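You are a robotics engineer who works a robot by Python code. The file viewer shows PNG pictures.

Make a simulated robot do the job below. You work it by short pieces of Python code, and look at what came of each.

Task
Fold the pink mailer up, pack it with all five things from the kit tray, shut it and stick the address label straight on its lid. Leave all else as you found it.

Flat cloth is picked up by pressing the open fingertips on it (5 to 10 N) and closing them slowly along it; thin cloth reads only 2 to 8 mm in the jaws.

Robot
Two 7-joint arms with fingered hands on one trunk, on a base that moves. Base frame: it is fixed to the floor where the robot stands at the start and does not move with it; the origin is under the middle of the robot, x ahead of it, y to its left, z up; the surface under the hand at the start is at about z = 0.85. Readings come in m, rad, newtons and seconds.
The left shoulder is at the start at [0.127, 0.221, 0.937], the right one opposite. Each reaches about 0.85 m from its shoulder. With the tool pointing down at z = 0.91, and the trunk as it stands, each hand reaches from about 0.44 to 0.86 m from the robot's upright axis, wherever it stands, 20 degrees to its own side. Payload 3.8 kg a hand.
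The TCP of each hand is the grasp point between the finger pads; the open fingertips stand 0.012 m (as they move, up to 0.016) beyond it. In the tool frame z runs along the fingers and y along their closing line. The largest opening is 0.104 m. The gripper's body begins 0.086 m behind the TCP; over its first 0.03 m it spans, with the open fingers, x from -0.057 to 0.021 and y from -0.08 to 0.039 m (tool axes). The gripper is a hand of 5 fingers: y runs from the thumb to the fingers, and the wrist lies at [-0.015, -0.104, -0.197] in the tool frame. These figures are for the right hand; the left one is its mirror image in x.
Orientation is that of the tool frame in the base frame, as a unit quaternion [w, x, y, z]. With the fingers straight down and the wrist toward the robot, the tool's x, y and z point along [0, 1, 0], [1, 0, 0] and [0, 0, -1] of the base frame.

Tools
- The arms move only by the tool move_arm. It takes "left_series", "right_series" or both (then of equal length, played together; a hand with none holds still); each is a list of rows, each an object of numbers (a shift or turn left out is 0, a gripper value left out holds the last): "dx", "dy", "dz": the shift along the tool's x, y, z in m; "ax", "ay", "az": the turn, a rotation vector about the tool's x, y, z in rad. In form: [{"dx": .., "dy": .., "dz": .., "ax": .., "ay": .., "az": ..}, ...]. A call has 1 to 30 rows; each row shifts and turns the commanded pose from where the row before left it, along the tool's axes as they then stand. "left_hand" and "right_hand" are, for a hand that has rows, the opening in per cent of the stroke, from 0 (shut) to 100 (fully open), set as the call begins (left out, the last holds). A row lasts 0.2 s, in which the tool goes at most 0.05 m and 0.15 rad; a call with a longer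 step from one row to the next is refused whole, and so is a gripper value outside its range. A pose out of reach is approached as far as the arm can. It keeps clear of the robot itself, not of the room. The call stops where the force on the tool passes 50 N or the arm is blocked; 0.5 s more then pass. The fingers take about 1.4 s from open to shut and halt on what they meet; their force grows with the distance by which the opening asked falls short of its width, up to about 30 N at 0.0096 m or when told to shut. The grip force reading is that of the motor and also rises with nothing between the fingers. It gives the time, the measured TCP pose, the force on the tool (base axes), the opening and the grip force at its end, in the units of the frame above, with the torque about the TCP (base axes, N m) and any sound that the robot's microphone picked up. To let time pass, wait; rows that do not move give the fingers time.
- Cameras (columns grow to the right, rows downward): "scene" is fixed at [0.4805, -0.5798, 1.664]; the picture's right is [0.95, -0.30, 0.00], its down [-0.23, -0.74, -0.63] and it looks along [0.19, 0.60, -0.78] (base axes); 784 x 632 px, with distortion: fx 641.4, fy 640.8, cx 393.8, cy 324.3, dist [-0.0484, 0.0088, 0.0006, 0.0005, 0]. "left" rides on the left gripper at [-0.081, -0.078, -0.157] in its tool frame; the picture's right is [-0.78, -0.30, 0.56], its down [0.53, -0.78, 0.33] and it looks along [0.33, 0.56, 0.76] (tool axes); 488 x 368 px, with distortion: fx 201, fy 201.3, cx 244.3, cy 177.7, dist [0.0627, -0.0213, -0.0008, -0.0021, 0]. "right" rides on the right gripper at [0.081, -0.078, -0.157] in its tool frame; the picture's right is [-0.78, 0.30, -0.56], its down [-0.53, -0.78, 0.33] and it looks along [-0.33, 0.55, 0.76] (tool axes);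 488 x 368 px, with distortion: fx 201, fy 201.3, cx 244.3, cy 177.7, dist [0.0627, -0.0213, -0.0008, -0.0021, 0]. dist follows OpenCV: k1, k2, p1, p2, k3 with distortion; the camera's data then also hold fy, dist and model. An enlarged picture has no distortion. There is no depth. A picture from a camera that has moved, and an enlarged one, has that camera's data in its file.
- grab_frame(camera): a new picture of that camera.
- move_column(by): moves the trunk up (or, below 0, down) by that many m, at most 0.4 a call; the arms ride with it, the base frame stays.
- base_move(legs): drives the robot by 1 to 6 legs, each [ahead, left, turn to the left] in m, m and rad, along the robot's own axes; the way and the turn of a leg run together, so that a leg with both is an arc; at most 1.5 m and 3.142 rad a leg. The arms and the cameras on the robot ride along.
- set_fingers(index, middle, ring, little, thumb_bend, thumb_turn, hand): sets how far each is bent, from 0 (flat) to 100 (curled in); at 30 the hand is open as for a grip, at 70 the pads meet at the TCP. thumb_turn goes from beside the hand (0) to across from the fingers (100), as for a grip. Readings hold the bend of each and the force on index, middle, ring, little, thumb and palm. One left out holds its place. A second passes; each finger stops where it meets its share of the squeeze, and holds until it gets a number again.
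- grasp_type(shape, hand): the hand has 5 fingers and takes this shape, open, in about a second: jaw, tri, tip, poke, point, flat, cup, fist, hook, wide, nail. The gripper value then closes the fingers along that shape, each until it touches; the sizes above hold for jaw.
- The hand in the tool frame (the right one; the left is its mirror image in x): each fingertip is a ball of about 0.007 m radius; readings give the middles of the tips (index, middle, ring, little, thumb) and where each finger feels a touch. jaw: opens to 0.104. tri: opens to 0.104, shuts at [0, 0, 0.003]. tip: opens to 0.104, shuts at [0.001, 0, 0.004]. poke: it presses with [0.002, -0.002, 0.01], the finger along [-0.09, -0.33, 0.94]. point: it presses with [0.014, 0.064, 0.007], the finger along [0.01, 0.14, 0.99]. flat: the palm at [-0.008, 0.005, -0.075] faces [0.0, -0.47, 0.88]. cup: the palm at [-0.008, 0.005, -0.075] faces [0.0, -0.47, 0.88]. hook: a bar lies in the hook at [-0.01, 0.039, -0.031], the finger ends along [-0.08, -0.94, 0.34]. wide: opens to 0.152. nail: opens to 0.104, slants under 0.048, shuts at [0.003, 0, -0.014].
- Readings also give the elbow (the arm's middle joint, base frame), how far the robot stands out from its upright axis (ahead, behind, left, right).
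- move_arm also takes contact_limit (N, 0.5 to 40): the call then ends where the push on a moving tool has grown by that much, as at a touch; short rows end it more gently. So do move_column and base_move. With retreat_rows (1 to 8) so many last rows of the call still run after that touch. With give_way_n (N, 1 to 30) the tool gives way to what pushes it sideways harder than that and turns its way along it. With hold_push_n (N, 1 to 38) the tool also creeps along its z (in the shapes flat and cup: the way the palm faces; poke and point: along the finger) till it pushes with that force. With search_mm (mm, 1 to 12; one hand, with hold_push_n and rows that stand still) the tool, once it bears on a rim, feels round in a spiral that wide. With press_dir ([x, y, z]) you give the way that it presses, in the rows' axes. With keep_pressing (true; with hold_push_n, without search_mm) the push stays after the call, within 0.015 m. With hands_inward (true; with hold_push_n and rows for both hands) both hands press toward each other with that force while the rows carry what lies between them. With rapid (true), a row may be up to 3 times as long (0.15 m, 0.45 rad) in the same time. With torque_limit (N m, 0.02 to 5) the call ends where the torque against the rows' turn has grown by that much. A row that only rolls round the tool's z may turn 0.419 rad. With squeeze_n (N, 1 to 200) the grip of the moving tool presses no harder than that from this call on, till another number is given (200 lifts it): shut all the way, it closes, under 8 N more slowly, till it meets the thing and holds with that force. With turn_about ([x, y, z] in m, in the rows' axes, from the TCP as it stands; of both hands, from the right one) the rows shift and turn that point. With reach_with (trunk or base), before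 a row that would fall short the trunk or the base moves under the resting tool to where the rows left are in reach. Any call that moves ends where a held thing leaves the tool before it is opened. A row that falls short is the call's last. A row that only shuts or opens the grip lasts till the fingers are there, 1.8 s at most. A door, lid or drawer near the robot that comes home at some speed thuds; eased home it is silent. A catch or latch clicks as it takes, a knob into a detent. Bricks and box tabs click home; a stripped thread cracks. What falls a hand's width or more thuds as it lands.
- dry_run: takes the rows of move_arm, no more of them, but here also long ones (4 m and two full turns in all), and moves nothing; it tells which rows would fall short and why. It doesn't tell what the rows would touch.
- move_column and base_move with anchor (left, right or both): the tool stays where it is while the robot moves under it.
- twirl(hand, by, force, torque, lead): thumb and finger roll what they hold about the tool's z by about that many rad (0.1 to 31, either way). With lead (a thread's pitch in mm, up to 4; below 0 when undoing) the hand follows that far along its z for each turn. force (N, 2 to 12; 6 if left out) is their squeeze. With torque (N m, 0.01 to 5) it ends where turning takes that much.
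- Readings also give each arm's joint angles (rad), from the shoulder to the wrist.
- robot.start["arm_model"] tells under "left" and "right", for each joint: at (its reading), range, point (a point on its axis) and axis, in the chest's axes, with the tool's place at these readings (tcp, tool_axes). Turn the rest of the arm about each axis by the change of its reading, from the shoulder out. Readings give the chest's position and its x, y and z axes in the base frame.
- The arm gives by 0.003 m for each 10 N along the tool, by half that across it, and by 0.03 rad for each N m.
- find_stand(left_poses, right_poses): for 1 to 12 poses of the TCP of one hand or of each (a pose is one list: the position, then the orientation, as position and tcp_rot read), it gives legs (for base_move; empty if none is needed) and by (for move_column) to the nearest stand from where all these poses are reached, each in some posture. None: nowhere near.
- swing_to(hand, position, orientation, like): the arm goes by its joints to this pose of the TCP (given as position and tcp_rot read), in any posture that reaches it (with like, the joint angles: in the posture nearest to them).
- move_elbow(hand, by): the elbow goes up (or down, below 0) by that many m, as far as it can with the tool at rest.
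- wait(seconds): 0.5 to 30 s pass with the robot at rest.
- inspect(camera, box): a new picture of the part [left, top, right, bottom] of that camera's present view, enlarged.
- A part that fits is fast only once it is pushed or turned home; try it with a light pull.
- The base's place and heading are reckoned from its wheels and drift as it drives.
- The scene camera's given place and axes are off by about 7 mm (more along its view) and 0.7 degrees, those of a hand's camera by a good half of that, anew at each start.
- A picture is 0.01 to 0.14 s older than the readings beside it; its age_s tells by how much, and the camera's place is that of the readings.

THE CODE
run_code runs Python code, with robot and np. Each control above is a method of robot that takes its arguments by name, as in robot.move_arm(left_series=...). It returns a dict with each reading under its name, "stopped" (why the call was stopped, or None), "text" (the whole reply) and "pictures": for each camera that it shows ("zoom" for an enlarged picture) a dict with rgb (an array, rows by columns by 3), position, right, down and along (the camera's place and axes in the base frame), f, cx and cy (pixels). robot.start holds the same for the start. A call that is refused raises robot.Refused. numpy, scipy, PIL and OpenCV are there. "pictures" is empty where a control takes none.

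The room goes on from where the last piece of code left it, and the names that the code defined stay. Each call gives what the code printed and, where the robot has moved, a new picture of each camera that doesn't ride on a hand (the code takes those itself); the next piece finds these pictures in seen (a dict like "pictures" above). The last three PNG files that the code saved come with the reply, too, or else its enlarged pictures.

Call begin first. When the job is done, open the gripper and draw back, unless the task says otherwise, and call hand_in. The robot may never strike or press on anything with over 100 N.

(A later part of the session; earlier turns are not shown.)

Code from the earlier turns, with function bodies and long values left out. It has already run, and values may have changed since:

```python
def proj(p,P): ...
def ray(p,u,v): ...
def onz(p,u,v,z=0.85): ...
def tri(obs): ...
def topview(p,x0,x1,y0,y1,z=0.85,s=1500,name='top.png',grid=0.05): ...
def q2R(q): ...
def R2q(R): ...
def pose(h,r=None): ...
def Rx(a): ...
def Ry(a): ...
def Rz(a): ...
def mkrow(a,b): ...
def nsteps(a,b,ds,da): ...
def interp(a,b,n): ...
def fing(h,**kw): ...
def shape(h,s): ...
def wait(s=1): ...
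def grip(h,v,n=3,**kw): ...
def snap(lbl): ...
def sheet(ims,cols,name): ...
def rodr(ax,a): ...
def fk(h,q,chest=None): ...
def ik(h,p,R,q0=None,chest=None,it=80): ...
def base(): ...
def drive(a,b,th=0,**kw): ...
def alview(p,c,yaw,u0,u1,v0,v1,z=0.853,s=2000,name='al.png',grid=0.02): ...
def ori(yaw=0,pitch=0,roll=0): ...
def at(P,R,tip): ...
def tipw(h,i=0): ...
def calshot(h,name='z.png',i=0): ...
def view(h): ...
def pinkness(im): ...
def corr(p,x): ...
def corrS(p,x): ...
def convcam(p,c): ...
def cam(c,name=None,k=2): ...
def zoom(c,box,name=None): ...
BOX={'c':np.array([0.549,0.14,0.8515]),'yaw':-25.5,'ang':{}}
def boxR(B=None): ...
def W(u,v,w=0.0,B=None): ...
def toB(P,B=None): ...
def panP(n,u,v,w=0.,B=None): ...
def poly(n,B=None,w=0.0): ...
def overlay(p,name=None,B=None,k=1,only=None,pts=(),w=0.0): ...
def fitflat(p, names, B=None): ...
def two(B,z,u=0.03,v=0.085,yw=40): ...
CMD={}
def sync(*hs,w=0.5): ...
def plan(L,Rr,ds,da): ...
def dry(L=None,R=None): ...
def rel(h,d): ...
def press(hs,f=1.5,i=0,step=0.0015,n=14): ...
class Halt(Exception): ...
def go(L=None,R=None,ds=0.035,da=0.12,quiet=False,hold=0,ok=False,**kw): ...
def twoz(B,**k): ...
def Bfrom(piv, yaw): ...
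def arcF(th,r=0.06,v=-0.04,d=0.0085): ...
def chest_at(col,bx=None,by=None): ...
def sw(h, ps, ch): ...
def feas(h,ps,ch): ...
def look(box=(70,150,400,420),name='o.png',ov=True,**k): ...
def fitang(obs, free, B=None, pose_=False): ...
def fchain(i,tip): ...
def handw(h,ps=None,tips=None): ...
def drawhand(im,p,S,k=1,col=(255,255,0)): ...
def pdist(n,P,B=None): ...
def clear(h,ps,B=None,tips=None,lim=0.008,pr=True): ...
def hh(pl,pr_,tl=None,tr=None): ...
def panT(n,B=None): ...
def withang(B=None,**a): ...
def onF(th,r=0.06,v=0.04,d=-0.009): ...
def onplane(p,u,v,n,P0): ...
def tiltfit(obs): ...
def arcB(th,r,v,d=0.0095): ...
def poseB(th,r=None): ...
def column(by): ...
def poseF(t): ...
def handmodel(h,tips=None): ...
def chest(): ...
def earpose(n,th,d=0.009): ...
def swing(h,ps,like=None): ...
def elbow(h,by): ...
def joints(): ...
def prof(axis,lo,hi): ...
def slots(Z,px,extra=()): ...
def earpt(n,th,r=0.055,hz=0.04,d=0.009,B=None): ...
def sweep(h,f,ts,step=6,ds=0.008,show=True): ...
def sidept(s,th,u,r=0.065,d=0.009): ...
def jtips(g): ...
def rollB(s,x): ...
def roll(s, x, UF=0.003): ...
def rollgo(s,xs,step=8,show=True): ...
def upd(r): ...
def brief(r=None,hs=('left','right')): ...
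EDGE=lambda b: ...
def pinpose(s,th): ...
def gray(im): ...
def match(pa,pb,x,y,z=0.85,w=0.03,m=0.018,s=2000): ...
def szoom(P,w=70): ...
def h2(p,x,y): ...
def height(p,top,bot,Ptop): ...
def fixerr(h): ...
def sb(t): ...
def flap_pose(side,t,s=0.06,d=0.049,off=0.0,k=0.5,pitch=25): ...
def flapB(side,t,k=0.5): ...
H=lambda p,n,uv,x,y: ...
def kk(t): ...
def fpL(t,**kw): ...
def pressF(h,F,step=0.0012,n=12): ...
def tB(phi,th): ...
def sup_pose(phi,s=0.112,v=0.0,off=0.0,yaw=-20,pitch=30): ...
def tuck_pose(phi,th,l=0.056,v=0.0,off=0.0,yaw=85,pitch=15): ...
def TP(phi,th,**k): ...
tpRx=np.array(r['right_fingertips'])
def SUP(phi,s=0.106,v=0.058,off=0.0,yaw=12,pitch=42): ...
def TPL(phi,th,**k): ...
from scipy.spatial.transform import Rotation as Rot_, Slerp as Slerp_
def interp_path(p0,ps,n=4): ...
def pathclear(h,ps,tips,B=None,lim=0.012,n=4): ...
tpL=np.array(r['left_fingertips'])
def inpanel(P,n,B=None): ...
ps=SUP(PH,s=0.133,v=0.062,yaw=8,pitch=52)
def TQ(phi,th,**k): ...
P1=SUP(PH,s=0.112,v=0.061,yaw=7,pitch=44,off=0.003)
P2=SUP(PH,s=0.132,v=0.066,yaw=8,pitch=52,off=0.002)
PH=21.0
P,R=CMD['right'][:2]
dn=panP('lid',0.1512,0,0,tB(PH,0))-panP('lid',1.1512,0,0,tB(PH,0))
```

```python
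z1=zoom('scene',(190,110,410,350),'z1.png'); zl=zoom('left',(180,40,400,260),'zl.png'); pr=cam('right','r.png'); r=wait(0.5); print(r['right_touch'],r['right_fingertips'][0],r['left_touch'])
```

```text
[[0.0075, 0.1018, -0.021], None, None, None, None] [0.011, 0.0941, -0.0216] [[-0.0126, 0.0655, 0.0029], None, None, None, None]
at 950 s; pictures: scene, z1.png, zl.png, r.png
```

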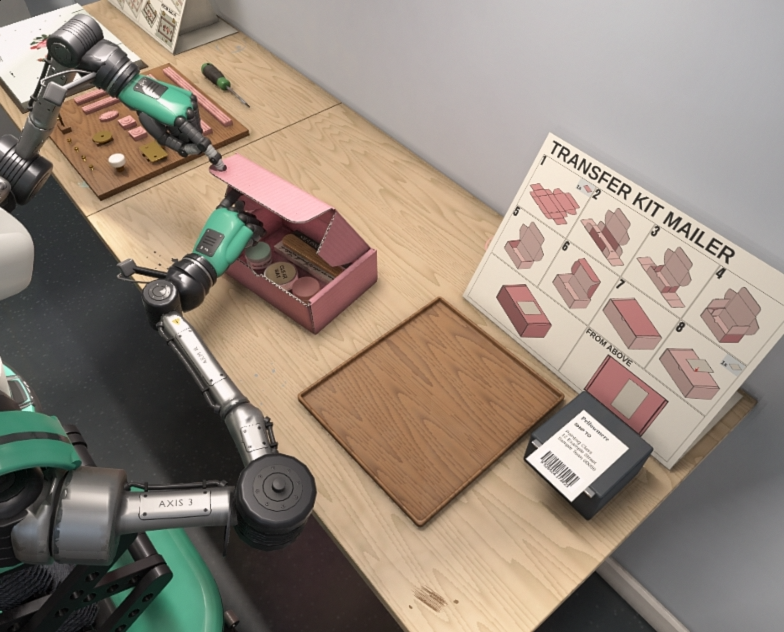

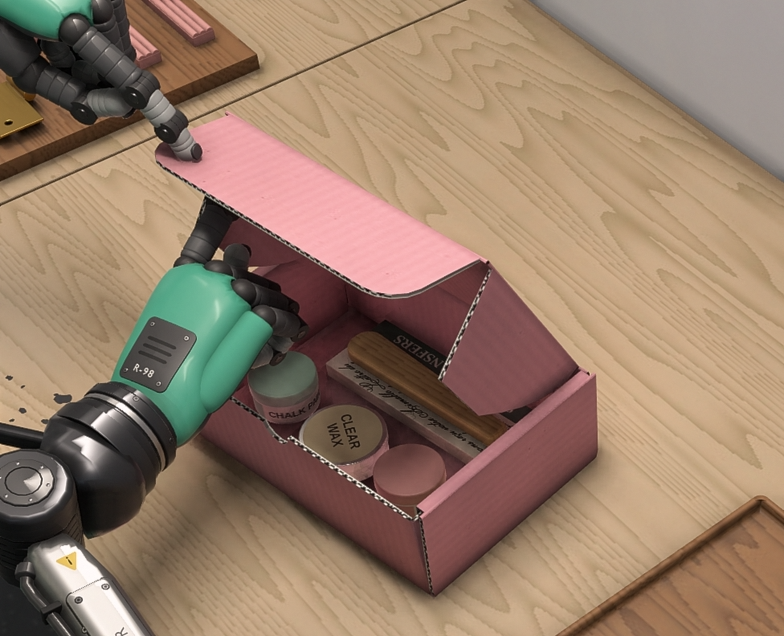

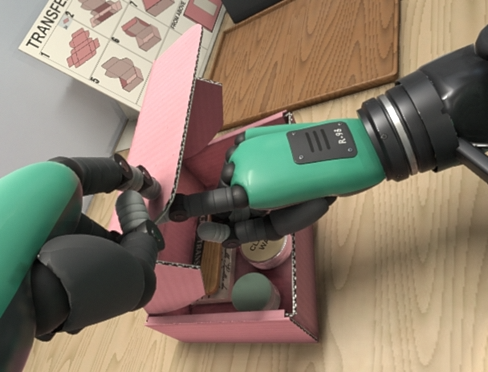

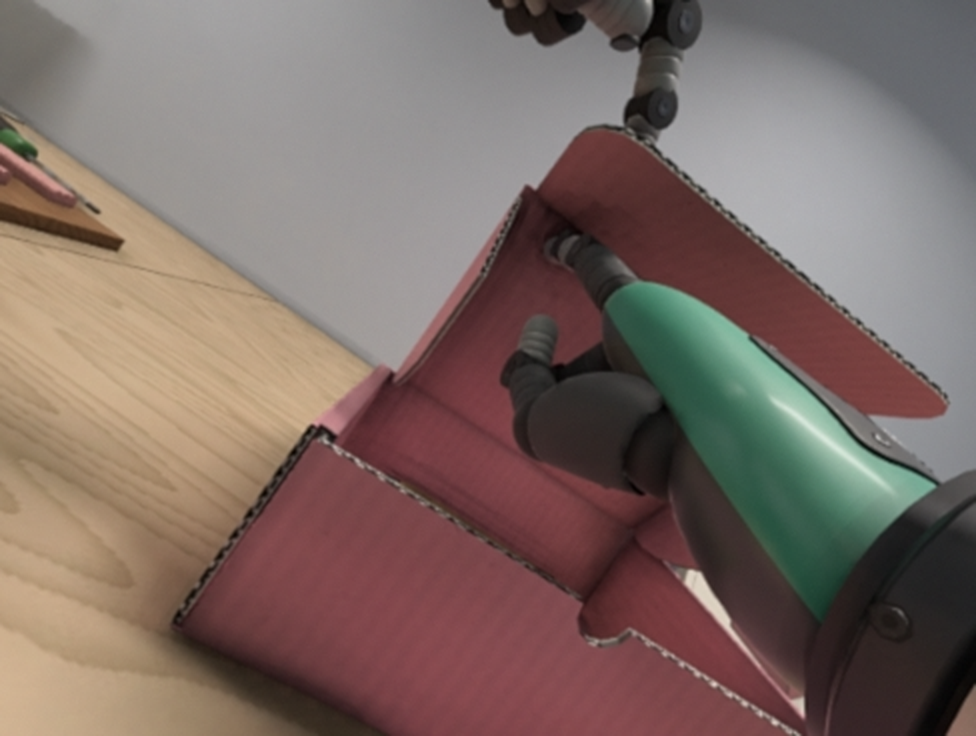

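```python
BOX['c']=np.array([0.583,0.0,0.8515]); BOX['ang']['lid']=31; BOX['ang']['tuck']=57
obs=[(z1,'SR',(-0.078,-0.1935),(423,519)),(z1,'SR',(-0.078,-0.118),(435,592)),(z1,'SR',(0.078,-0.118),(596,456)),(z1,'SR',(0.078,-0.1935),(594,376)),
(z1,'lid',(0.301,-0.1068),(488,263)),(z1,'lid',(0.301,0.1068),(226,115)),(z1,'fR',(0.271,-0.174),(441,377)),(z1,'tuck',(0.37,0.085),(160,163)),(z1,'tuck',(0.37,-0.085),(374,293)),
(zl,'SL',(-0.078,0.118),(318,341)),(zl,'SL',(0.078,0.118),(181,340)),(zl,'SL',(0.078,0.1935),(146,323)),(zl,'fL',(0.271,0.174),(200,268)),
H(pr,'SL',(-0.078,0.1935),313,427),H(pr,'SL',(-0.078,0.118),177,624),H(pr,'lid',(0.301,0.1068),527,188),H(pr,'tuck',(0.37,-0.085),946,400)]
fitang(obs,['lid','tuck'],pose_=True); y0=BOX['yaw']
overlay(z1,'o.png',pts=[tipw('left',0),tipw('right',0)])
print('L in tuck',inpanel(tipw('left',0),'tuck')-[0.301,0,0],'R in lid',inpanel(tipw('right',0),'lid')-[0.1512,0,0])
```

```text
{'lid': np.float64(31.0), 'tuck': np.float64(49.6)} [ 0.5893 -0.0029 11.6163] res [-1.7 -1.8 -1.3  5.   1.3 -1.3  0.9 -3.2  2.2  0.6  3.9 -0.6  1.8  5.7  1.6  1.2 -2.4 -1.6  0.7 -0.5  3.5  0.9 -1.5 -0.2  1.5  1.9 -0.   0.2 -3.5  1.6 -1.9
  0.8 -3.7 -1.1]
L in tuck [ 0.0563  0.0792 -0.0051] R in lid [0.1338 0.0762 0.0126]
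at 950 s; pictures: o.png
```

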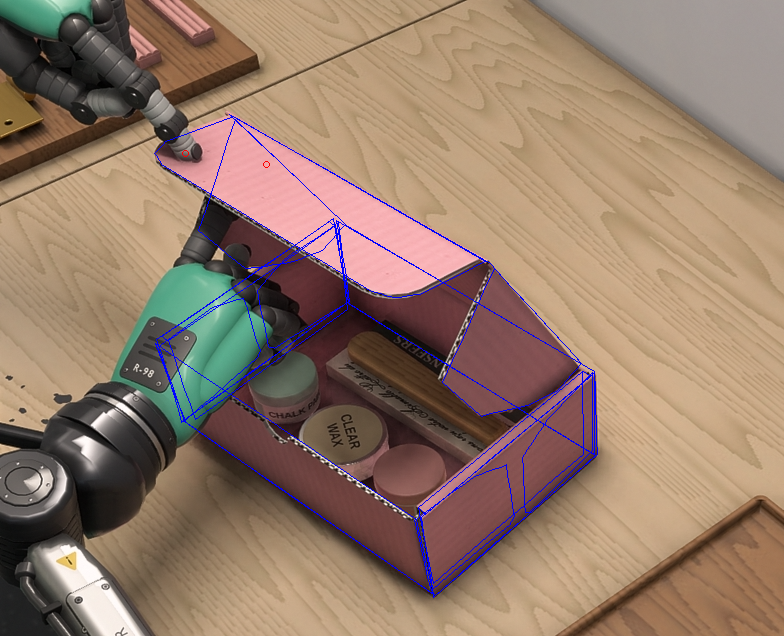

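```python
PH=29.0
tip0=tipw('left',0); P0,R0=CMD['left'][:2]
cr=panP('lid',0.301,0.0,0.0); axv=panP('lid',0.301,1.0,0.0)-cr
def rot_about(P,c,ax,deg): return c+Rot_.from_rotvec(np.radians(deg)*ax).apply(P-c)
chk=rot_about(panP('tuck',0.35,0,0),cr,axv,-10); print(inpanel(chk,'tuck')-[0.301,0,0])
path=[]
for dth in (8,16,24,31):
    t=rot_about(tip0,cr,axv,-dth); t=t+(cr+axv*np.dot(t-cr,axv)-t)*(0.06*dth/31)
    path.append((P0+(t-tip0),R0))
for q,dth in zip(path,(8,16,24,31)):
    clear('left',q,B=tB(PH,51+dth),tips=tpL,lim=0.012); print(hh(q,CMD['right'][:2]))
clear('right',CMD['right'][:2],B=tB(PH,82),tips=tpRx,lim=0.02)
```

```text
[0.0483 0.     0.0085]
l ['tuck:ix3 -7']
(0.027, 'ix3', 'ix1')
l ['tuck:ix3 -6']
(0.02, 'ix3', 'ix1')
l ['tuck:ix3 -6']
(0.013, 'ix3', 'ix1')
l ['tuck:ix3 -6']
(0.007, 'ix3', 'ix1')
r ['lid:ix3 2', 'tuck:ix1 2']
at 950 s; pictures: none, as the robot has not moved
```

```python
PR,RR=CMD['right'][:2]; tR=PR+RR@tpRx[0]
pathR=[]
for x in (1,2,3,4):
    Rn=RR@Rot_.from_rotvec([np.radians(-x),0,0]).as_matrix()
    pathR.append(at(tR,Rn,tpRx[0]))
print(pathR[-1][1][:,2],RR[:,2])
if pathR[-1][1][2,2]<RR[2,2]: 
    pathR=[at(tR,RR@Rot_.from_rotvec([np.radians(x),0,0]).as_matrix(),tpRx[0]) for x in (1,2,3,4)]
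clear('right',pathR[-1],B=tB(PH,82),tips=tpRx,lim=0.02)
go(L=path,R=pathR,ds=0.005,da=0.05,ok=True); joints()
cam('left','l.png'); cam('right','r.png'); look((170,90,420,370),B=tB(PH,82),pts=[tipw('left',0),tipw('right',0)])
```

```text
[ 0.7692  0.3093 -0.5592] [ 0.7311  0.294  -0.6157]
r ['lid:ix3 2', 'tuck:ix2 6']
L tip [0.5274 0.0665 1.0461] err [0.2 1.6 3.9] 0.012 F [-0.  -0.6  3.8] gap 0.0284 ff [4.2, 0.1, 0.0, 0.0, 0.0, 0.0]
R tip [0.5764 0.0774 1.0421] err [ 1.4  2.6 -1.4] 0.007 F [-0.7  0.9 -3.3] gap 0.0472 ff [4.0, 0.1, 0.1, 0.1, 0.0, 0.0]
left [1.574, 0.813, -0.559, 1.876, 1.585, -1.548, -0.002] [0.2734 0.4143 0.9719]
right [1.527, 0.606, -1.386, 2.19, -0.251, -1.162, 1.429] [ 0.3162 -0.3721  0.9267]
at 953 s; pictures: scene, l.png, r.png, o.png
```

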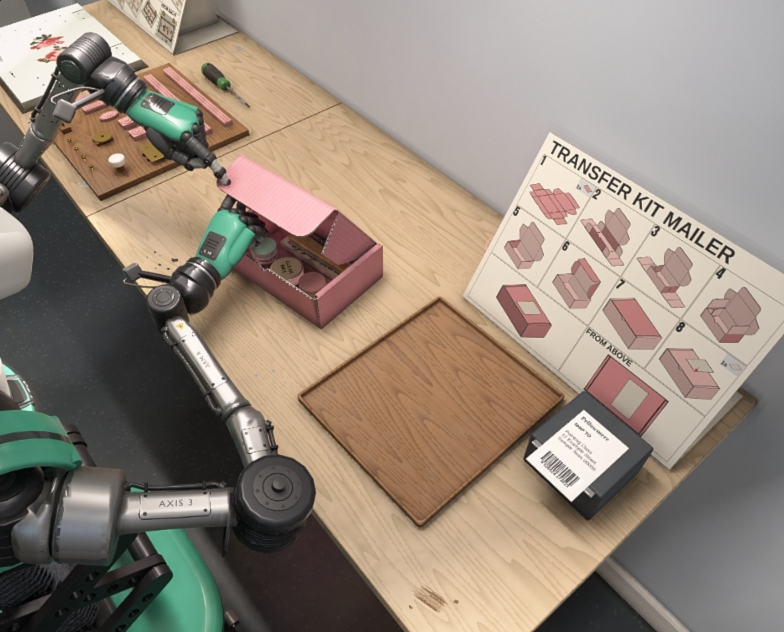

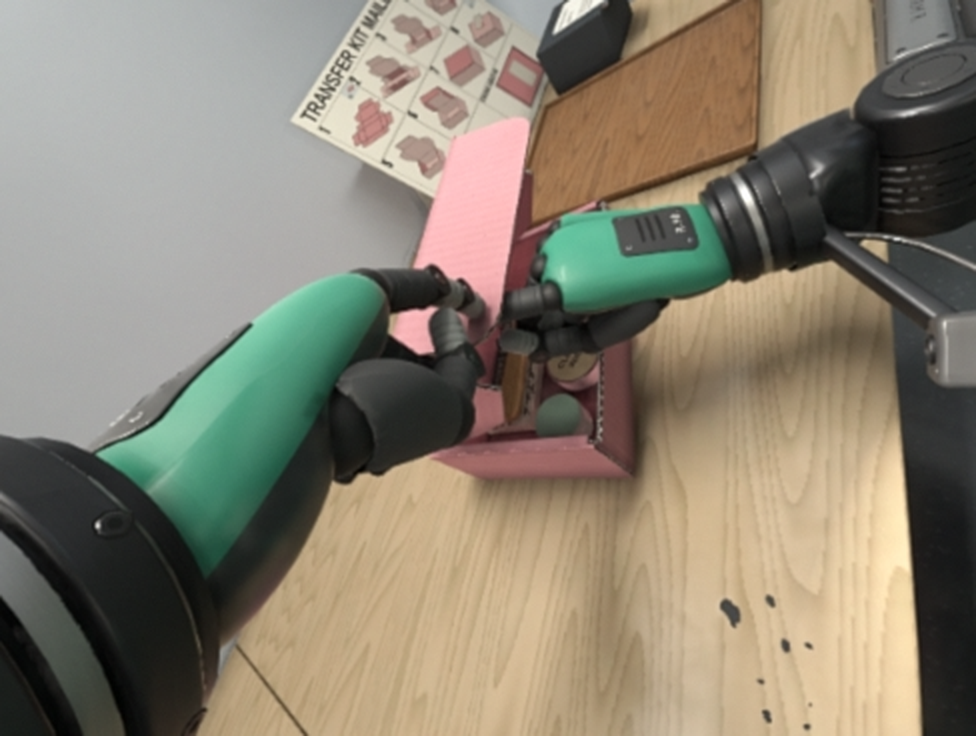

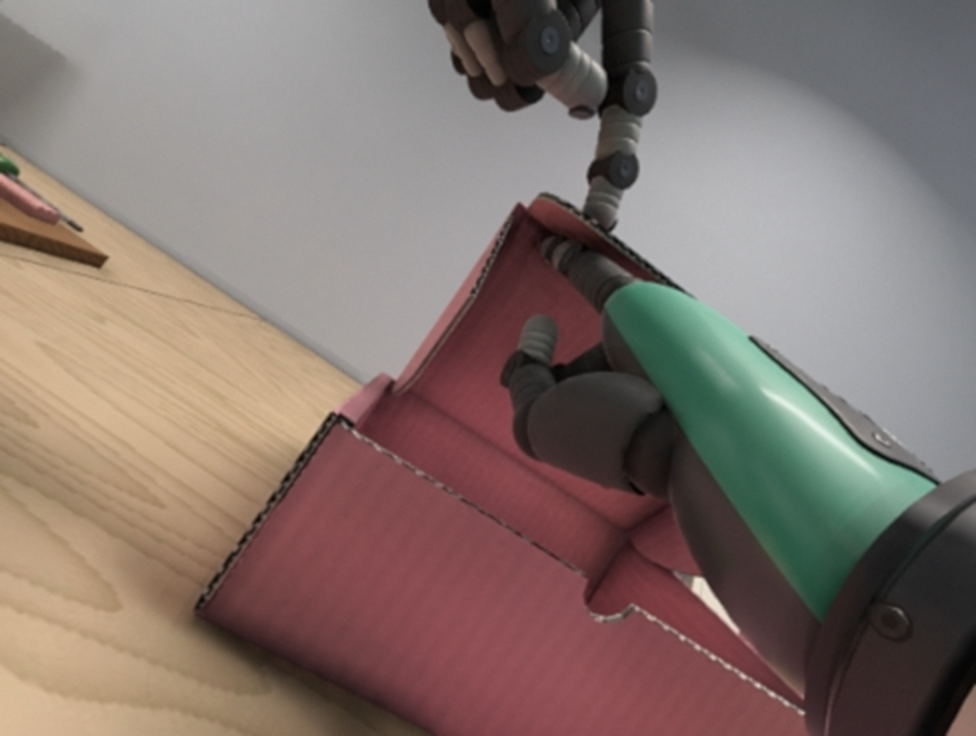

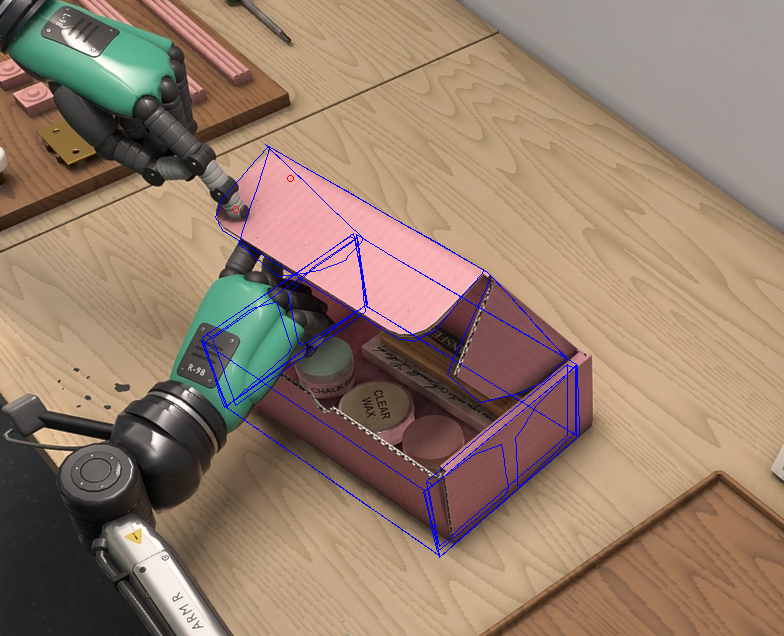

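```python
go(L=[path[2],path[1],path[0],(P0+np.array([0.006,0,0.012]),R0),(P0+np.array([0.02,0.005,0.04]),R0),(P0+np.array([0.02,0.03,0.085]),R0)],ds=0.008,da=0.05); brief()
cam('right','r0.png')
go(L=(np.array([0.50,0.25,1.15]),ori(-50,12)))
t=tipw('right',0); ux=np.array([np.cos(np.radians(y0)),np.sin(np.radians(y0)),0])
outR=[at(t-0.03*ux+[0,0,-0.012],ori(y0+10,48),tpRx[0]),at(t-0.08*ux+[0,-0.02,-0.015],ori(y0+22,35),tpRx[0]),at(t-0.11*ux+[0,-0.07,0.0],ori(y0+35,20),tpRx[0])]
print(sw('right',outR,chest())); dry(None,outR)
z1=zoom('scene',(190,80,420,350),'z1.png')
```

```text
L tip [0.5446 0.0967 1.1559] err [0.5 0.9 1.2] 0.002 F [ 0.1 -0.2  0.1] gap 0.0278 ff [0.0, 0.1, 0.1, 0.0, 0.0, 0.0]
L tip [0.5446 0.0967 1.1559] err [0.5 0.9 1.2] 0.002 F [ 0.1 -0.2  0.1] gap 0.0278 ff [0.0, 0.1, 0.1, 0.0, 0.0, 0.0]
R tip [0.579  0.0722 1.0394] err [ 2.1  1.6 -1.3] 0.007 F [-0.8 -0.2  0.8] gap 0.0451 ff [0.1, 0.0, 0.0, 0.0, 0.0, 0.0]
L tip [0.5285 0.1959 1.1636] err [-0.4  2.2 -0.1] 0.007 F [ 0.4  0.  -1.3] gap 0.0278 ff [0.0, 0.0, 0.1, 0.0, 0.0, 0.0]
[0.3016 0.2477 0.2746]
every row is in reach
right fingertips at the last pose, as now bent (base frame): [[0.446, 0.159, 1.038], [0.427, 0.051, 1.032], [0.439, 0.042, 1.035], [0.449, 0.037, 1.038], [0.424, 0.105, 1.026]]
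at 958 s; pictures: scene, r0.png, z1.png
```

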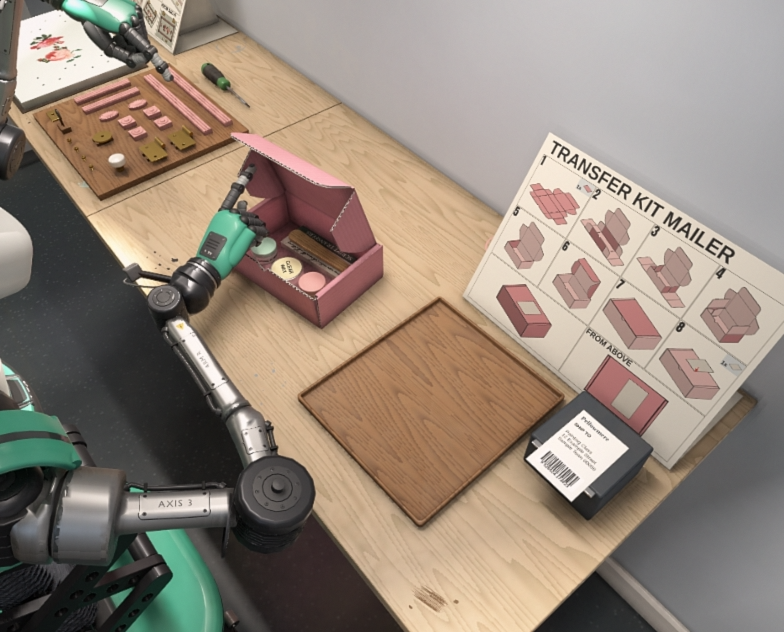

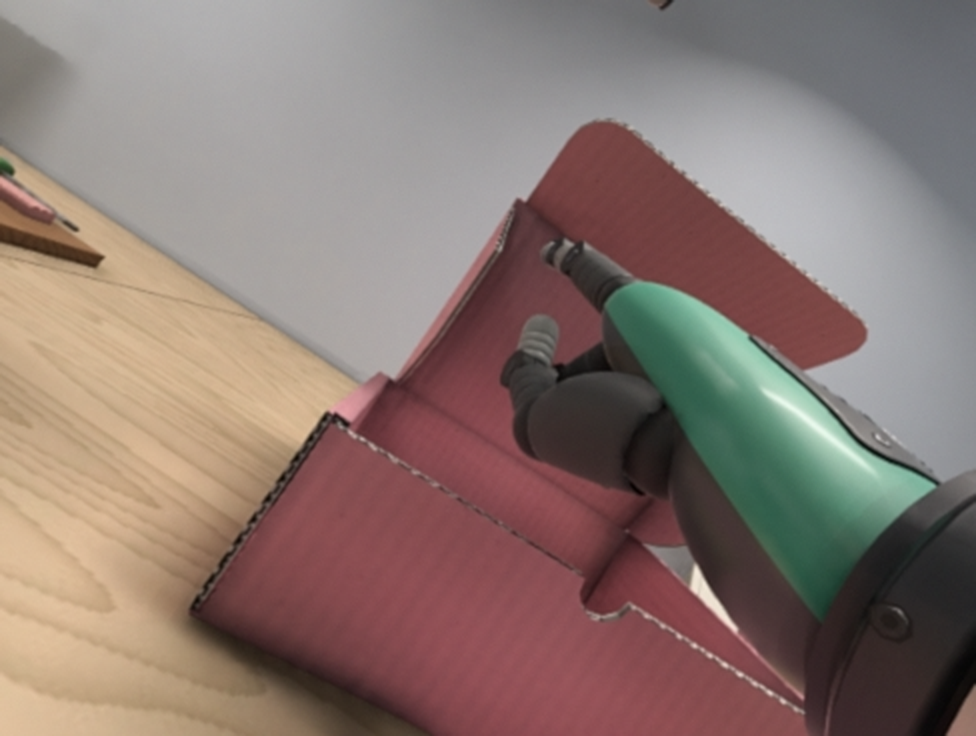

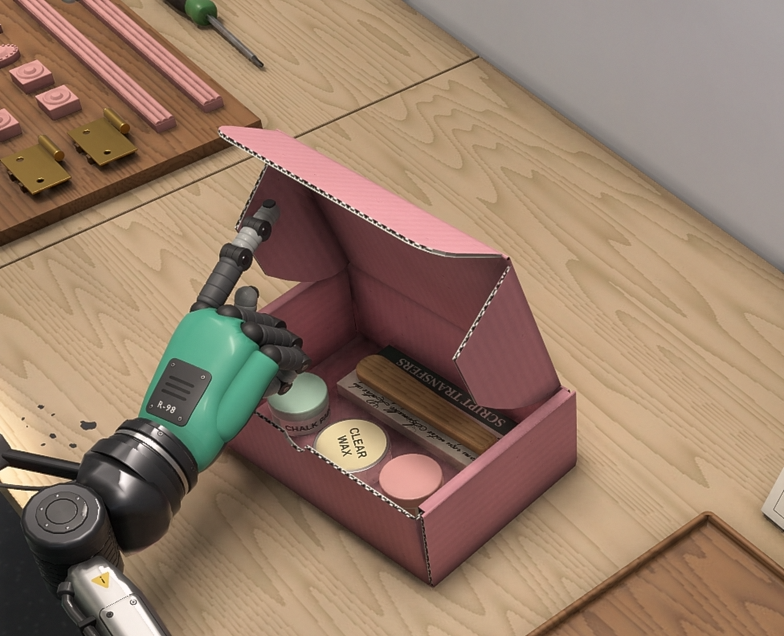

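```python
go(R=outR,ds=0.02,da=0.1); joints()
shape('right','point'); fing('right',thumb_bend=100,thumb_turn=100); r=wait(0.6); tpR=np.array(r['right_fingertips']); sync('right')
pr=cam('right','r.png'); pl=cam('left','l.png')
BOX['c']=np.array([0.60,-0.003,0.8515]); BOX['ang']['lid']=18; BOX['ang']['tuck']=42
obs=[(z1,'SR',(-0.078,-0.1935),(424,517)),(z1,'SR',(-0.078,-0.118),(434,583)),(z1,'SR',(0.078,-0.118),(576,461)),(z1,'SR',(0.078,-0.1935),(574,393)),
(z1,'lid',(0.301,-0.1068),(508,260)),(z1,'fR',(0.271,-0.174),(455,358)),(z1,'fL',(0.271,0.174),(238,229)),(z1,'tuck',(0.37,0.085),(224,135)),(z1,'tuck',(0.37,-0.085),(417,246))]
fitang(obs,['lid','tuck'],pose_=True); y0=BOX['yaw']
overlay(pr,'r.png',k=2); overlay(pl,'l.png',k=2)
```

```text
R tip [ 0.4746 -0.018   1.0372] err [ 4.2  0.7 -2.1] 0.008 F [-0.  -0.3 -0.4] gap 0.045 ff [0.0, 0.0, 0.1, 0.1, 0.1, 0.1]
left [1.878, 0.855, -0.475, 1.484, 1.679, -1.827, -0.178] [0.2698 0.4218 1.0339]
right [1.824, 1.237, -1.04, 2.416, 1.485, -0.984, 0.49] [ 0.1979 -0.5029  1.0198]
{'lid': np.float64(20.5), 'tuck': np.float64(40.4)} [ 0.6057  0.0015 11.4324] res [-1.4 -1.9 -1.4  3.3  0.2  1.3  0.8 -3.6  2.5 -2.3  1.   2.9 -0.   0.8  0.8  1.6 -2.6 -2.1]
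at 963 s; pictures: scene, r.png, l.png
```

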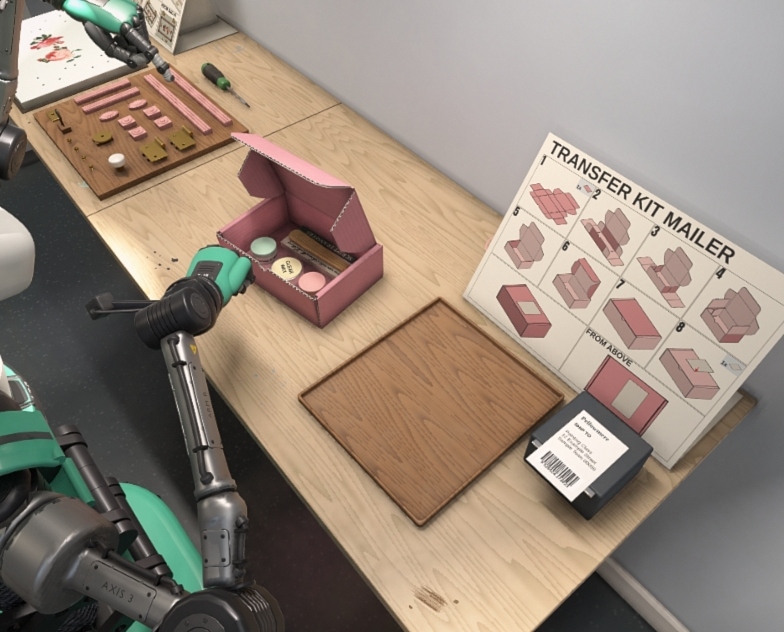

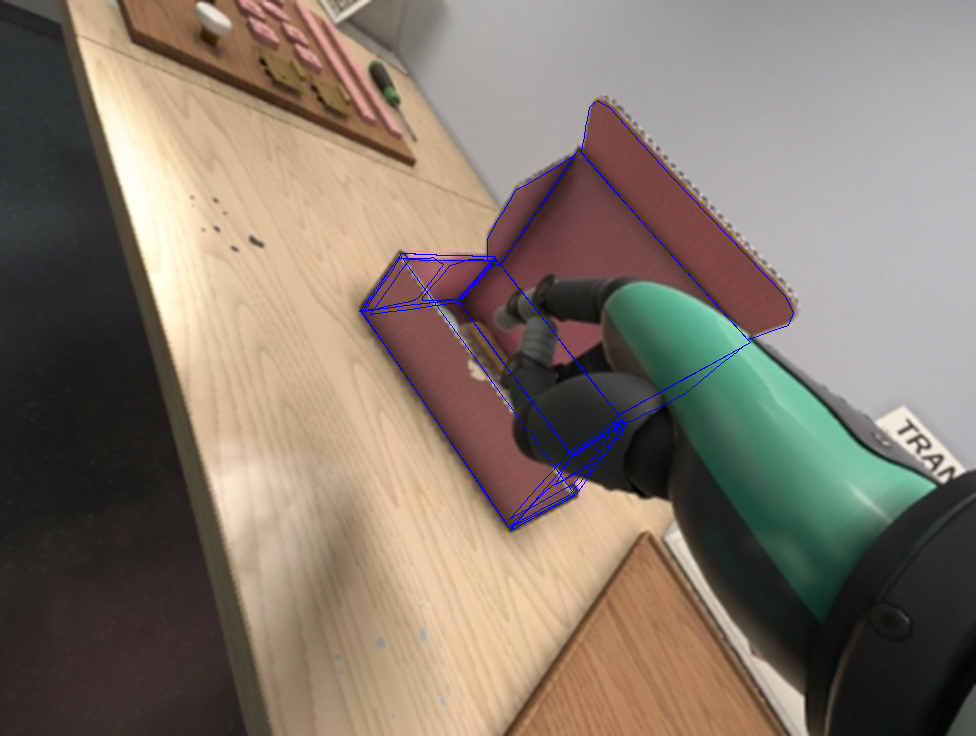

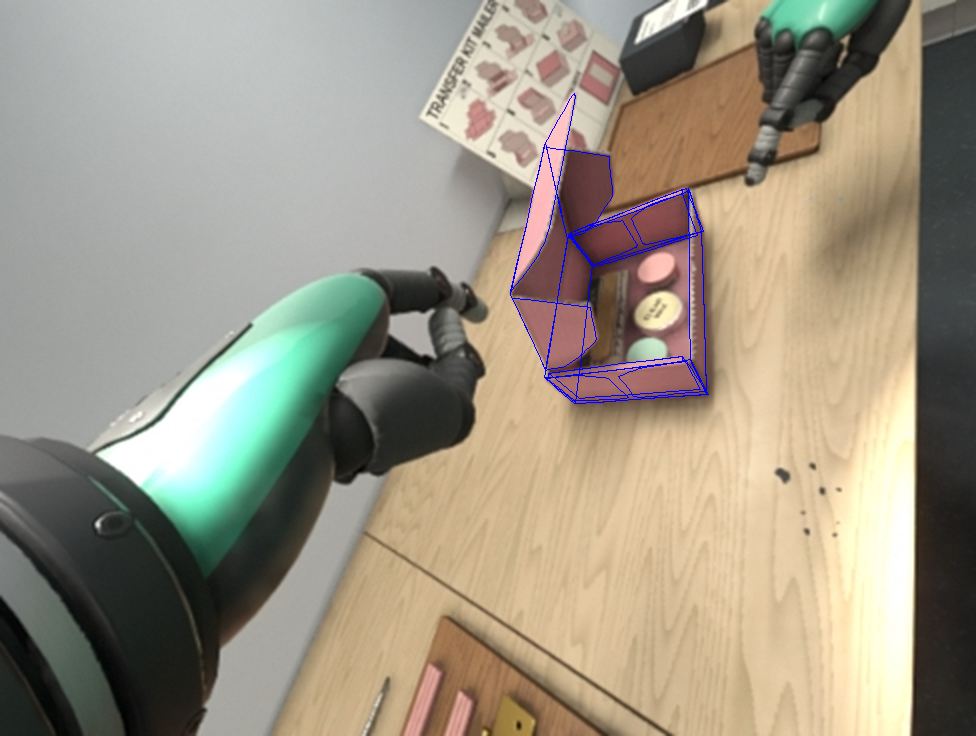

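```python
Rk=ori(35,0)
hk=[at(W(-0.062,-0.032,0.12),Rk,tpR[0]),at(W(-0.062,-0.032,0.062),Rk,tpR[0])]
pathclear('right',hk,tpR,lim=0.012)
end=(hk[1][0]+np.array([-0.092,-0.002,0]),Rk)
print(sw('right',hk+[end],chest())); dry(None,hk+[end])
```

```text
6 r ['F:ix3 10']
7 r ['F:md1 9']
[0.3966 0.3772 0.2914]
every row is in reach
right fingertips at the last pose, as now bent (base frame): [[0.441, 0.13, 0.915], [0.423, 0.058, 0.972], [0.433, 0.048, 0.977], [0.444, 0.041, 0.982], [0.429, 0.106, 0.949]]
at 963 s; pictures: scene
```

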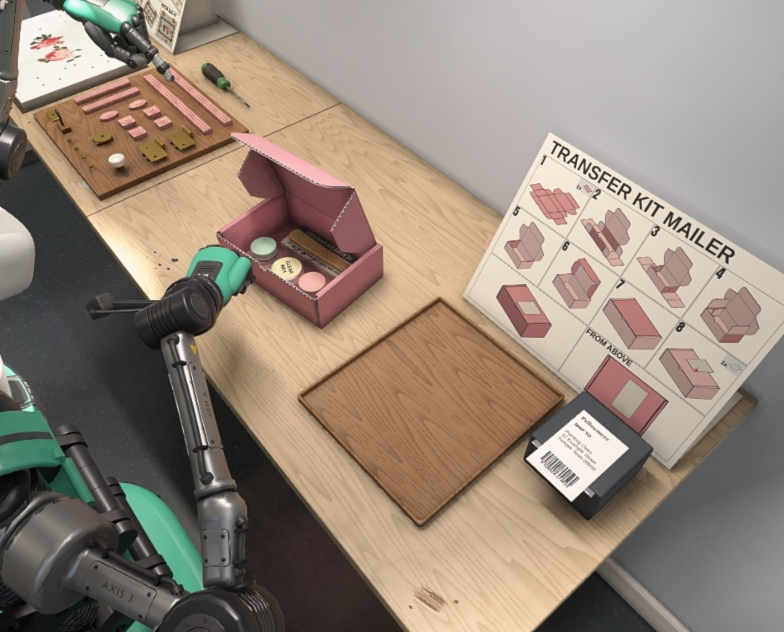

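```python
go(R=hk,ds=0.015,da=0.1,hold=1)
print(toB(tipw('right',0)))
go(R=(hk[1][0]+np.array([-0.05,-0.001,0]),Rk),ds=0.005,contact_limit=6,ok=True)
go(R=end,ds=0.005,contact_limit=6,ok=True)
r=wait(0.5); print(r['right_mean force'],r['right_finger forces'])
P,R=CMD['right'][:2]
go(R=[(P+np.array([0.005,0,0.004]),R),(P+np.array([0.005,0,0.04]),R),(P+np.array([-0.03,-0.07,0.10]),ori(40,0))],ds=0.012)
z1=zoom('scene',(160,90,390,370),'z1.png'); pr=cam('right','r.png'); pl=cam('left','l.png')
```

```text
R tip [ 0.5494 -0.0408  0.9161] err [-1.9  1.3  2.6] 0.003 F [-0.7  1.4 -0.5] gap 0.0278 ff [0.0, 0.0, 0.0, 0.1, 0.0, 0.0]
[-0.0636 -0.0303  0.0646]
R tip [ 0.4999 -0.0417  0.9154] err [-1.9  0.7  0.7] 0.001 F [ 1.4 -0.1  0.5] gap 0.0278 ff [1.1, 0.1, 0.1, 0.0, 0.1, 0.0]
R tip [ 0.4568 -0.042   0.9171] err [-3.   1.4  2.4] 0.001 F [ 0.3  0.3 -0.3] gap 0.0278 ff [1.0, 0.0, 0.0, 0.1, 0.1, 0.0]
[0.7, 0.44, 0.42] [0.5, 0.0, 0.1, 0.1, 0.1, 0.0]
R tip [ 0.422  -0.1105  1.0145] err [-2.8 -0.1  0.6] 0.006 F [-0.2  0.5 -0.3] gap 0.0279 ff [0.0, 0.0, 0.0, 0.0, 0.1, 0.0]
at 975 s; pictures: scene, z1.png, r.png, l.png
```

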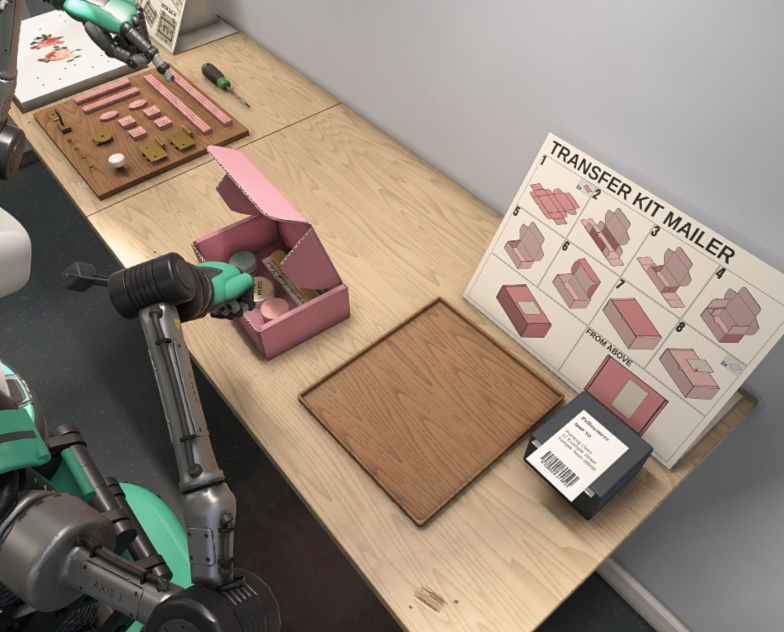

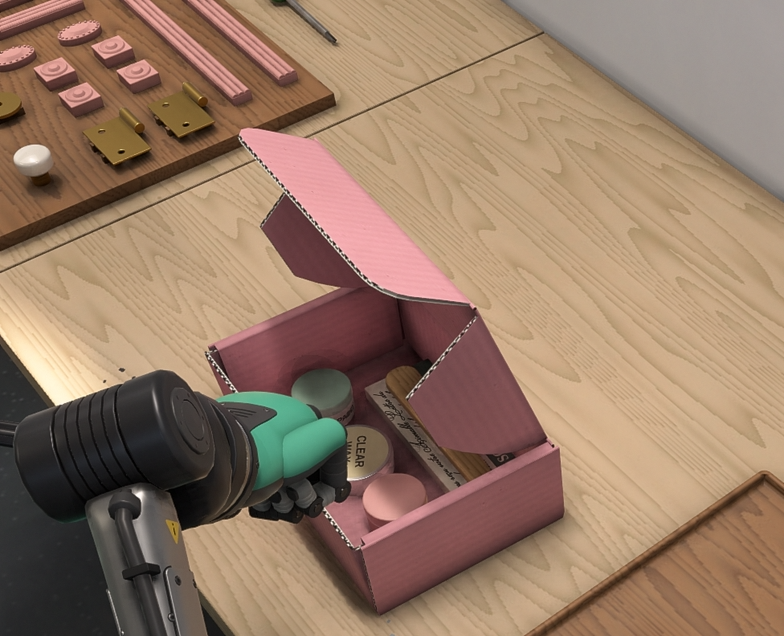

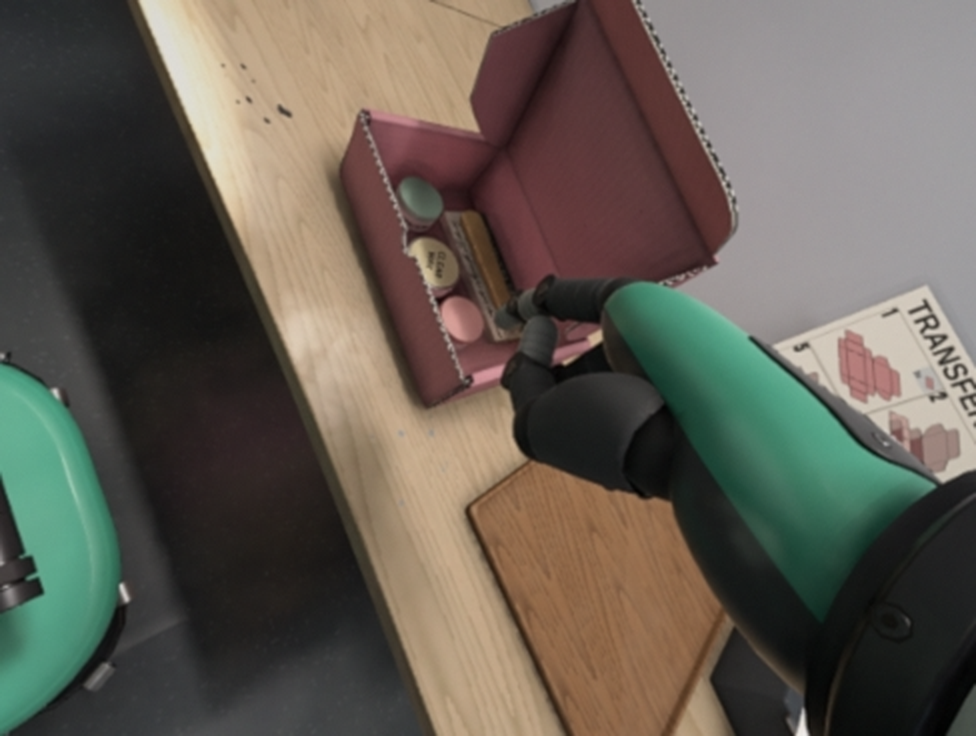

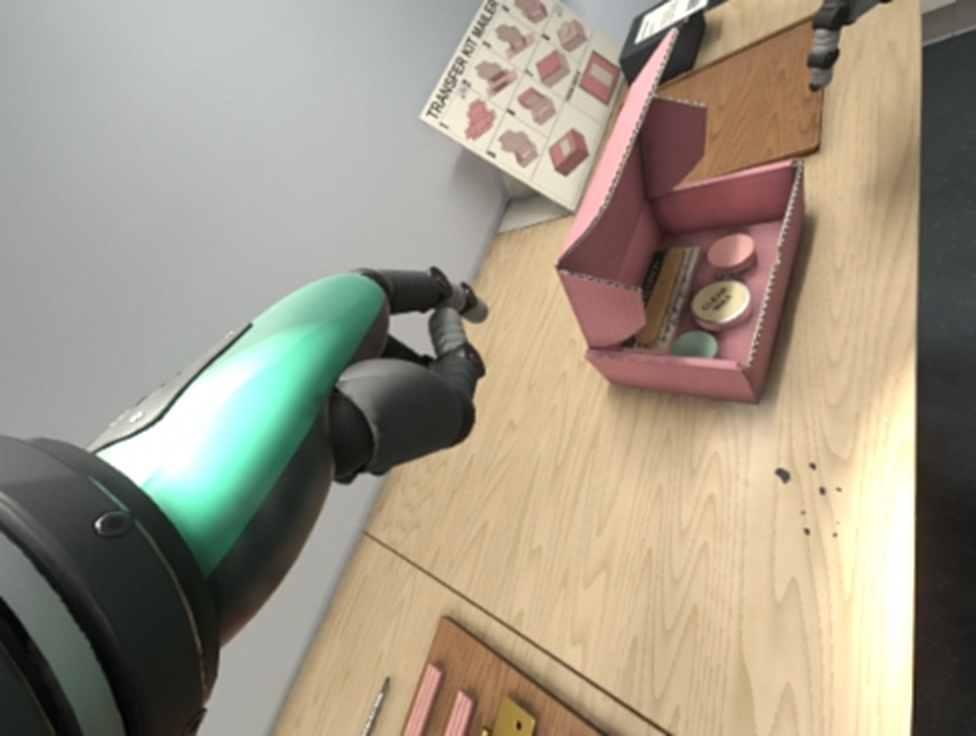

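```python
BOX['c']=np.array([0.525,-0.015,0.8515]); BOX['yaw']=-1
obs=[(z1,'SR',(-0.078,-0.1935),(363,551)),(z1,'SR',(-0.078,-0.118),(379,611)),(z1,'SR',(0.078,-0.118),(563,514)),(z1,'SR',(0.078,-0.1935),(557,448)),(z1,'F',(-0.152,0.1165),(208,353)),
(z1,'lid',(0.301,-0.1068),(474,308)),(z1,'fR',(0.271,-0.174),(407,398)),(z1,'fL',(0.271,0.174),(262,226)),(z1,'tuck',(0.37,0.085),(243,141)),(z1,'tuck',(0.37,-0.085),(376,287)),
H(pr,'F',(-0.152,0.1165),362,112),H(pr,'F',(-0.152,-0.1165),467,386),H(pr,'SR',(-0.078,-0.118),429,406),H(pr,'lid',(0.301,-0.1068),716,261),
H(pl,'SL',(-0.078,0.118),755,401),H(pl,'SL',(0.078,0.118),612,383),H(pl,'SL',(0.078,0.1935),586,356),H(pl,'lid',(0.301,0.1068),558,265),H(pl,'F',(-0.152,-0.1165),801,161),H(pl,'F',(-0.152,0.1165),748,369)]
fitang(obs,['lid','tuck','F'],pose_=True); y0=BOX['yaw']
overlay(z1,'o.png'); overlay(pl,'l.png',k=2)
```

```text
{'lid': np.float64(18.5), 'tuck': np.float64(42.9), 'F': np.float64(87.1)} [ 0.533  -0.0165 -2.785 ] res [-1.6 -2.4 -0.1  4.6  1.3  1.2  1.6 -1.8 -1.3 -2.3  5.7 -0.3  3.2  1.3  1.   1.8 -0.8  1.2 -7.5 -4.2 -1.1 -0.9 -0.5 -1.5 -2.4  1.3  0.4  0.3  2.3  0.9 -0.1
 -0.3 -0.8 -1.1 -1.7  0.4 -0.7 -0.5 -0.7 -1.5]
at 975 s; pictures: o.png, l.png
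```

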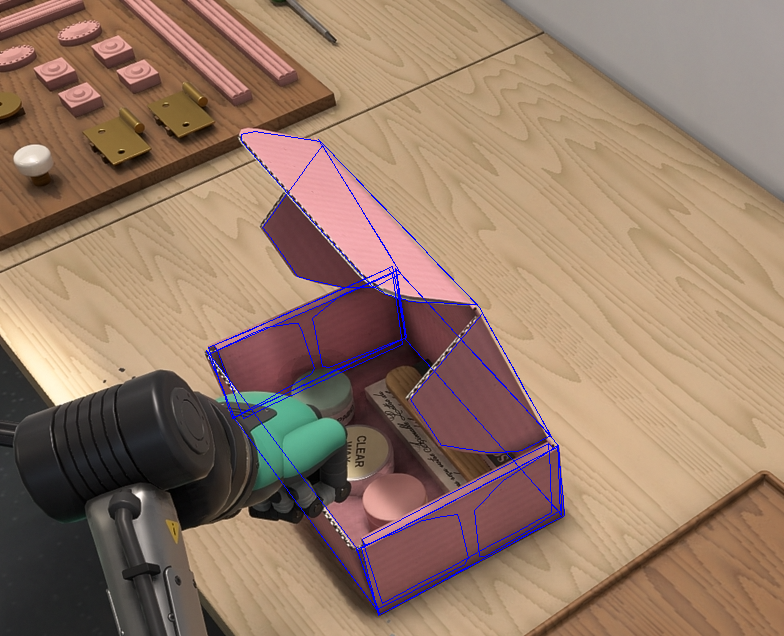

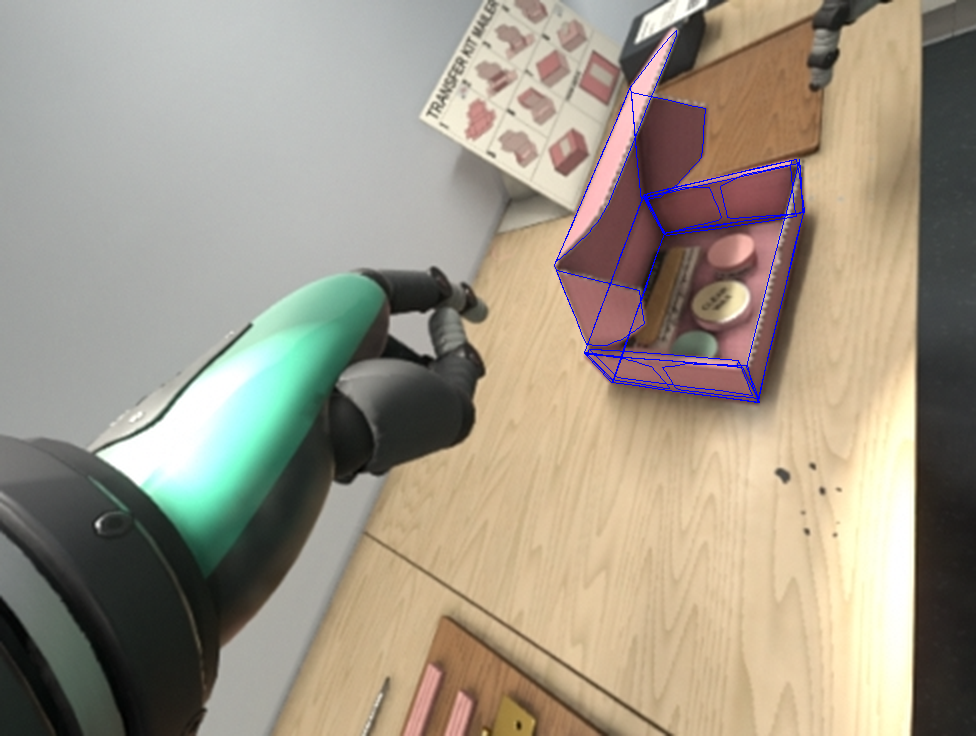

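```python
def CL(phi,th,l=0.05,v=0.0,off=0.0,yaw=30,pitch=10):
    return at(panP('tuck',0.301+l,v,-0.0085-off,tB(phi,th)),ori(y0+yaw,pitch),tpR[0])
for phi,th in ((16.5,43),(40,56),(49,86),(62,101),(69,101)):
    print(phi,th,'tip',toB(panP('tuck',0.37,0,-0.0015,tB(phi,th))))
    for yw,pt in ((30,0),(30,15),(30,30),(45,15),(45,30)):
        ps=CL(phi,th,yaw=yw,pitch=pt); print('   ',yw,pt,sw('right',[ps],chest()),end=' '); clear('right',ps,B=tB(phi,th),tips=tpR,lim=0.012)
for yw in (-88,-96):
  for pt in (5,20):
    st=at(W(0.0885,0.02,0.05),ori(y0+yw,pt),tpL[0]); print(yw,pt,sw('left',[st],chest()),end=' '); clear('left',st,tips=tpL,lim=0.015)
```

```text
16.5 43 tip [-0.022   0.      0.2545]
    30 0 [0.4463] r ['tuck:ix3 0']
    30 15 [0.3798] r ['tuck:ix3 0']
    30 30 [0.3197] r ['tuck:lt1 -1']
    45 15 [0.401] r ['tuck:md1 -2']
    45 30 [0.3465] r ['tuck:rg1 -10']
40 56 tip [-0.0859  0.      0.1836]
    30 0 [0.3633] r ['tuck:ix3 0']
    30 15 [0.2968] r ['tuck:ix3 0']
    30 30 [0.2378] r ['tuck:ix3 0']
    45 15 [0.3153] r ['tuck:ix3 0']
    45 30 [0.2618] r ['tuck:rg1 -4']
49 86 tip [-0.0837 -0.      0.1251]
    30 0 [0.3291] r ['tuck:ix3 0']
    30 15 [0.2643] r ['tuck:ix3 0']
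    30 30 [0.2113] r ['tuck:ix3 0']
    45 15 [0.2839] r ['tuck:ix3 0']
    45 30 [0.2366] r ['tuck:ix3 0']
62 101 tip [-0.0747  0.      0.0793]
    30 0 [0.3068] r ['tuck:ix3 0']
    30 15 [0.2453] r ['tuck:ix3 0']
    30 30 [0.2006] r ['tuck:ix3 0']
    45 15 [0.2662] r ['tuck:ix3 0']
    45 30 [0.227] r ['tuck:ix3 0']
69 101 tip [-0.0741 -0.      0.0605]
    30 0 [0.2974] r ['F:ix3 -3', 'tuck:ix3 0']
    30 15 [0.2377] r ['F:ix3 -3', 'tuck:ix3 0']
    30 30 [0.1974] r ['F:ix3 -3', 'tuck:ix3 0']
    45 15 [0.2589] r ['F:ix3 -3', 'tuck:ix3 0']
    45 30 [0.2238] r ['F:ix3 -3', 'tuck:ix3 0']
-88 5 [0.5907] l ['B:th2 -2', 'lid:th2 -3', 'fL:th1 -0']
-88 20 [0.5869] l ['B:th1 -7', 'lid:th2 -5', 'eBL:th1 -5', 'SL:th1 -6', 'TL:th1 -3', 'IL:th1 -2', 'fL:th2 -4']
-96 5 [0.6159] l ['B:ix2 0', 'lid:ix2 1', 'fL:th1 11']
-96 20 [0.6175] l ['B:ix2 1', 'lid:ix2 2', 'eBL:th1 6', 'SL:th1 7', 'TL:th1 10', 'IL:th1 10', 'fL:th1 7']
at 975 s; pictures: none, as the robot has not moved
```

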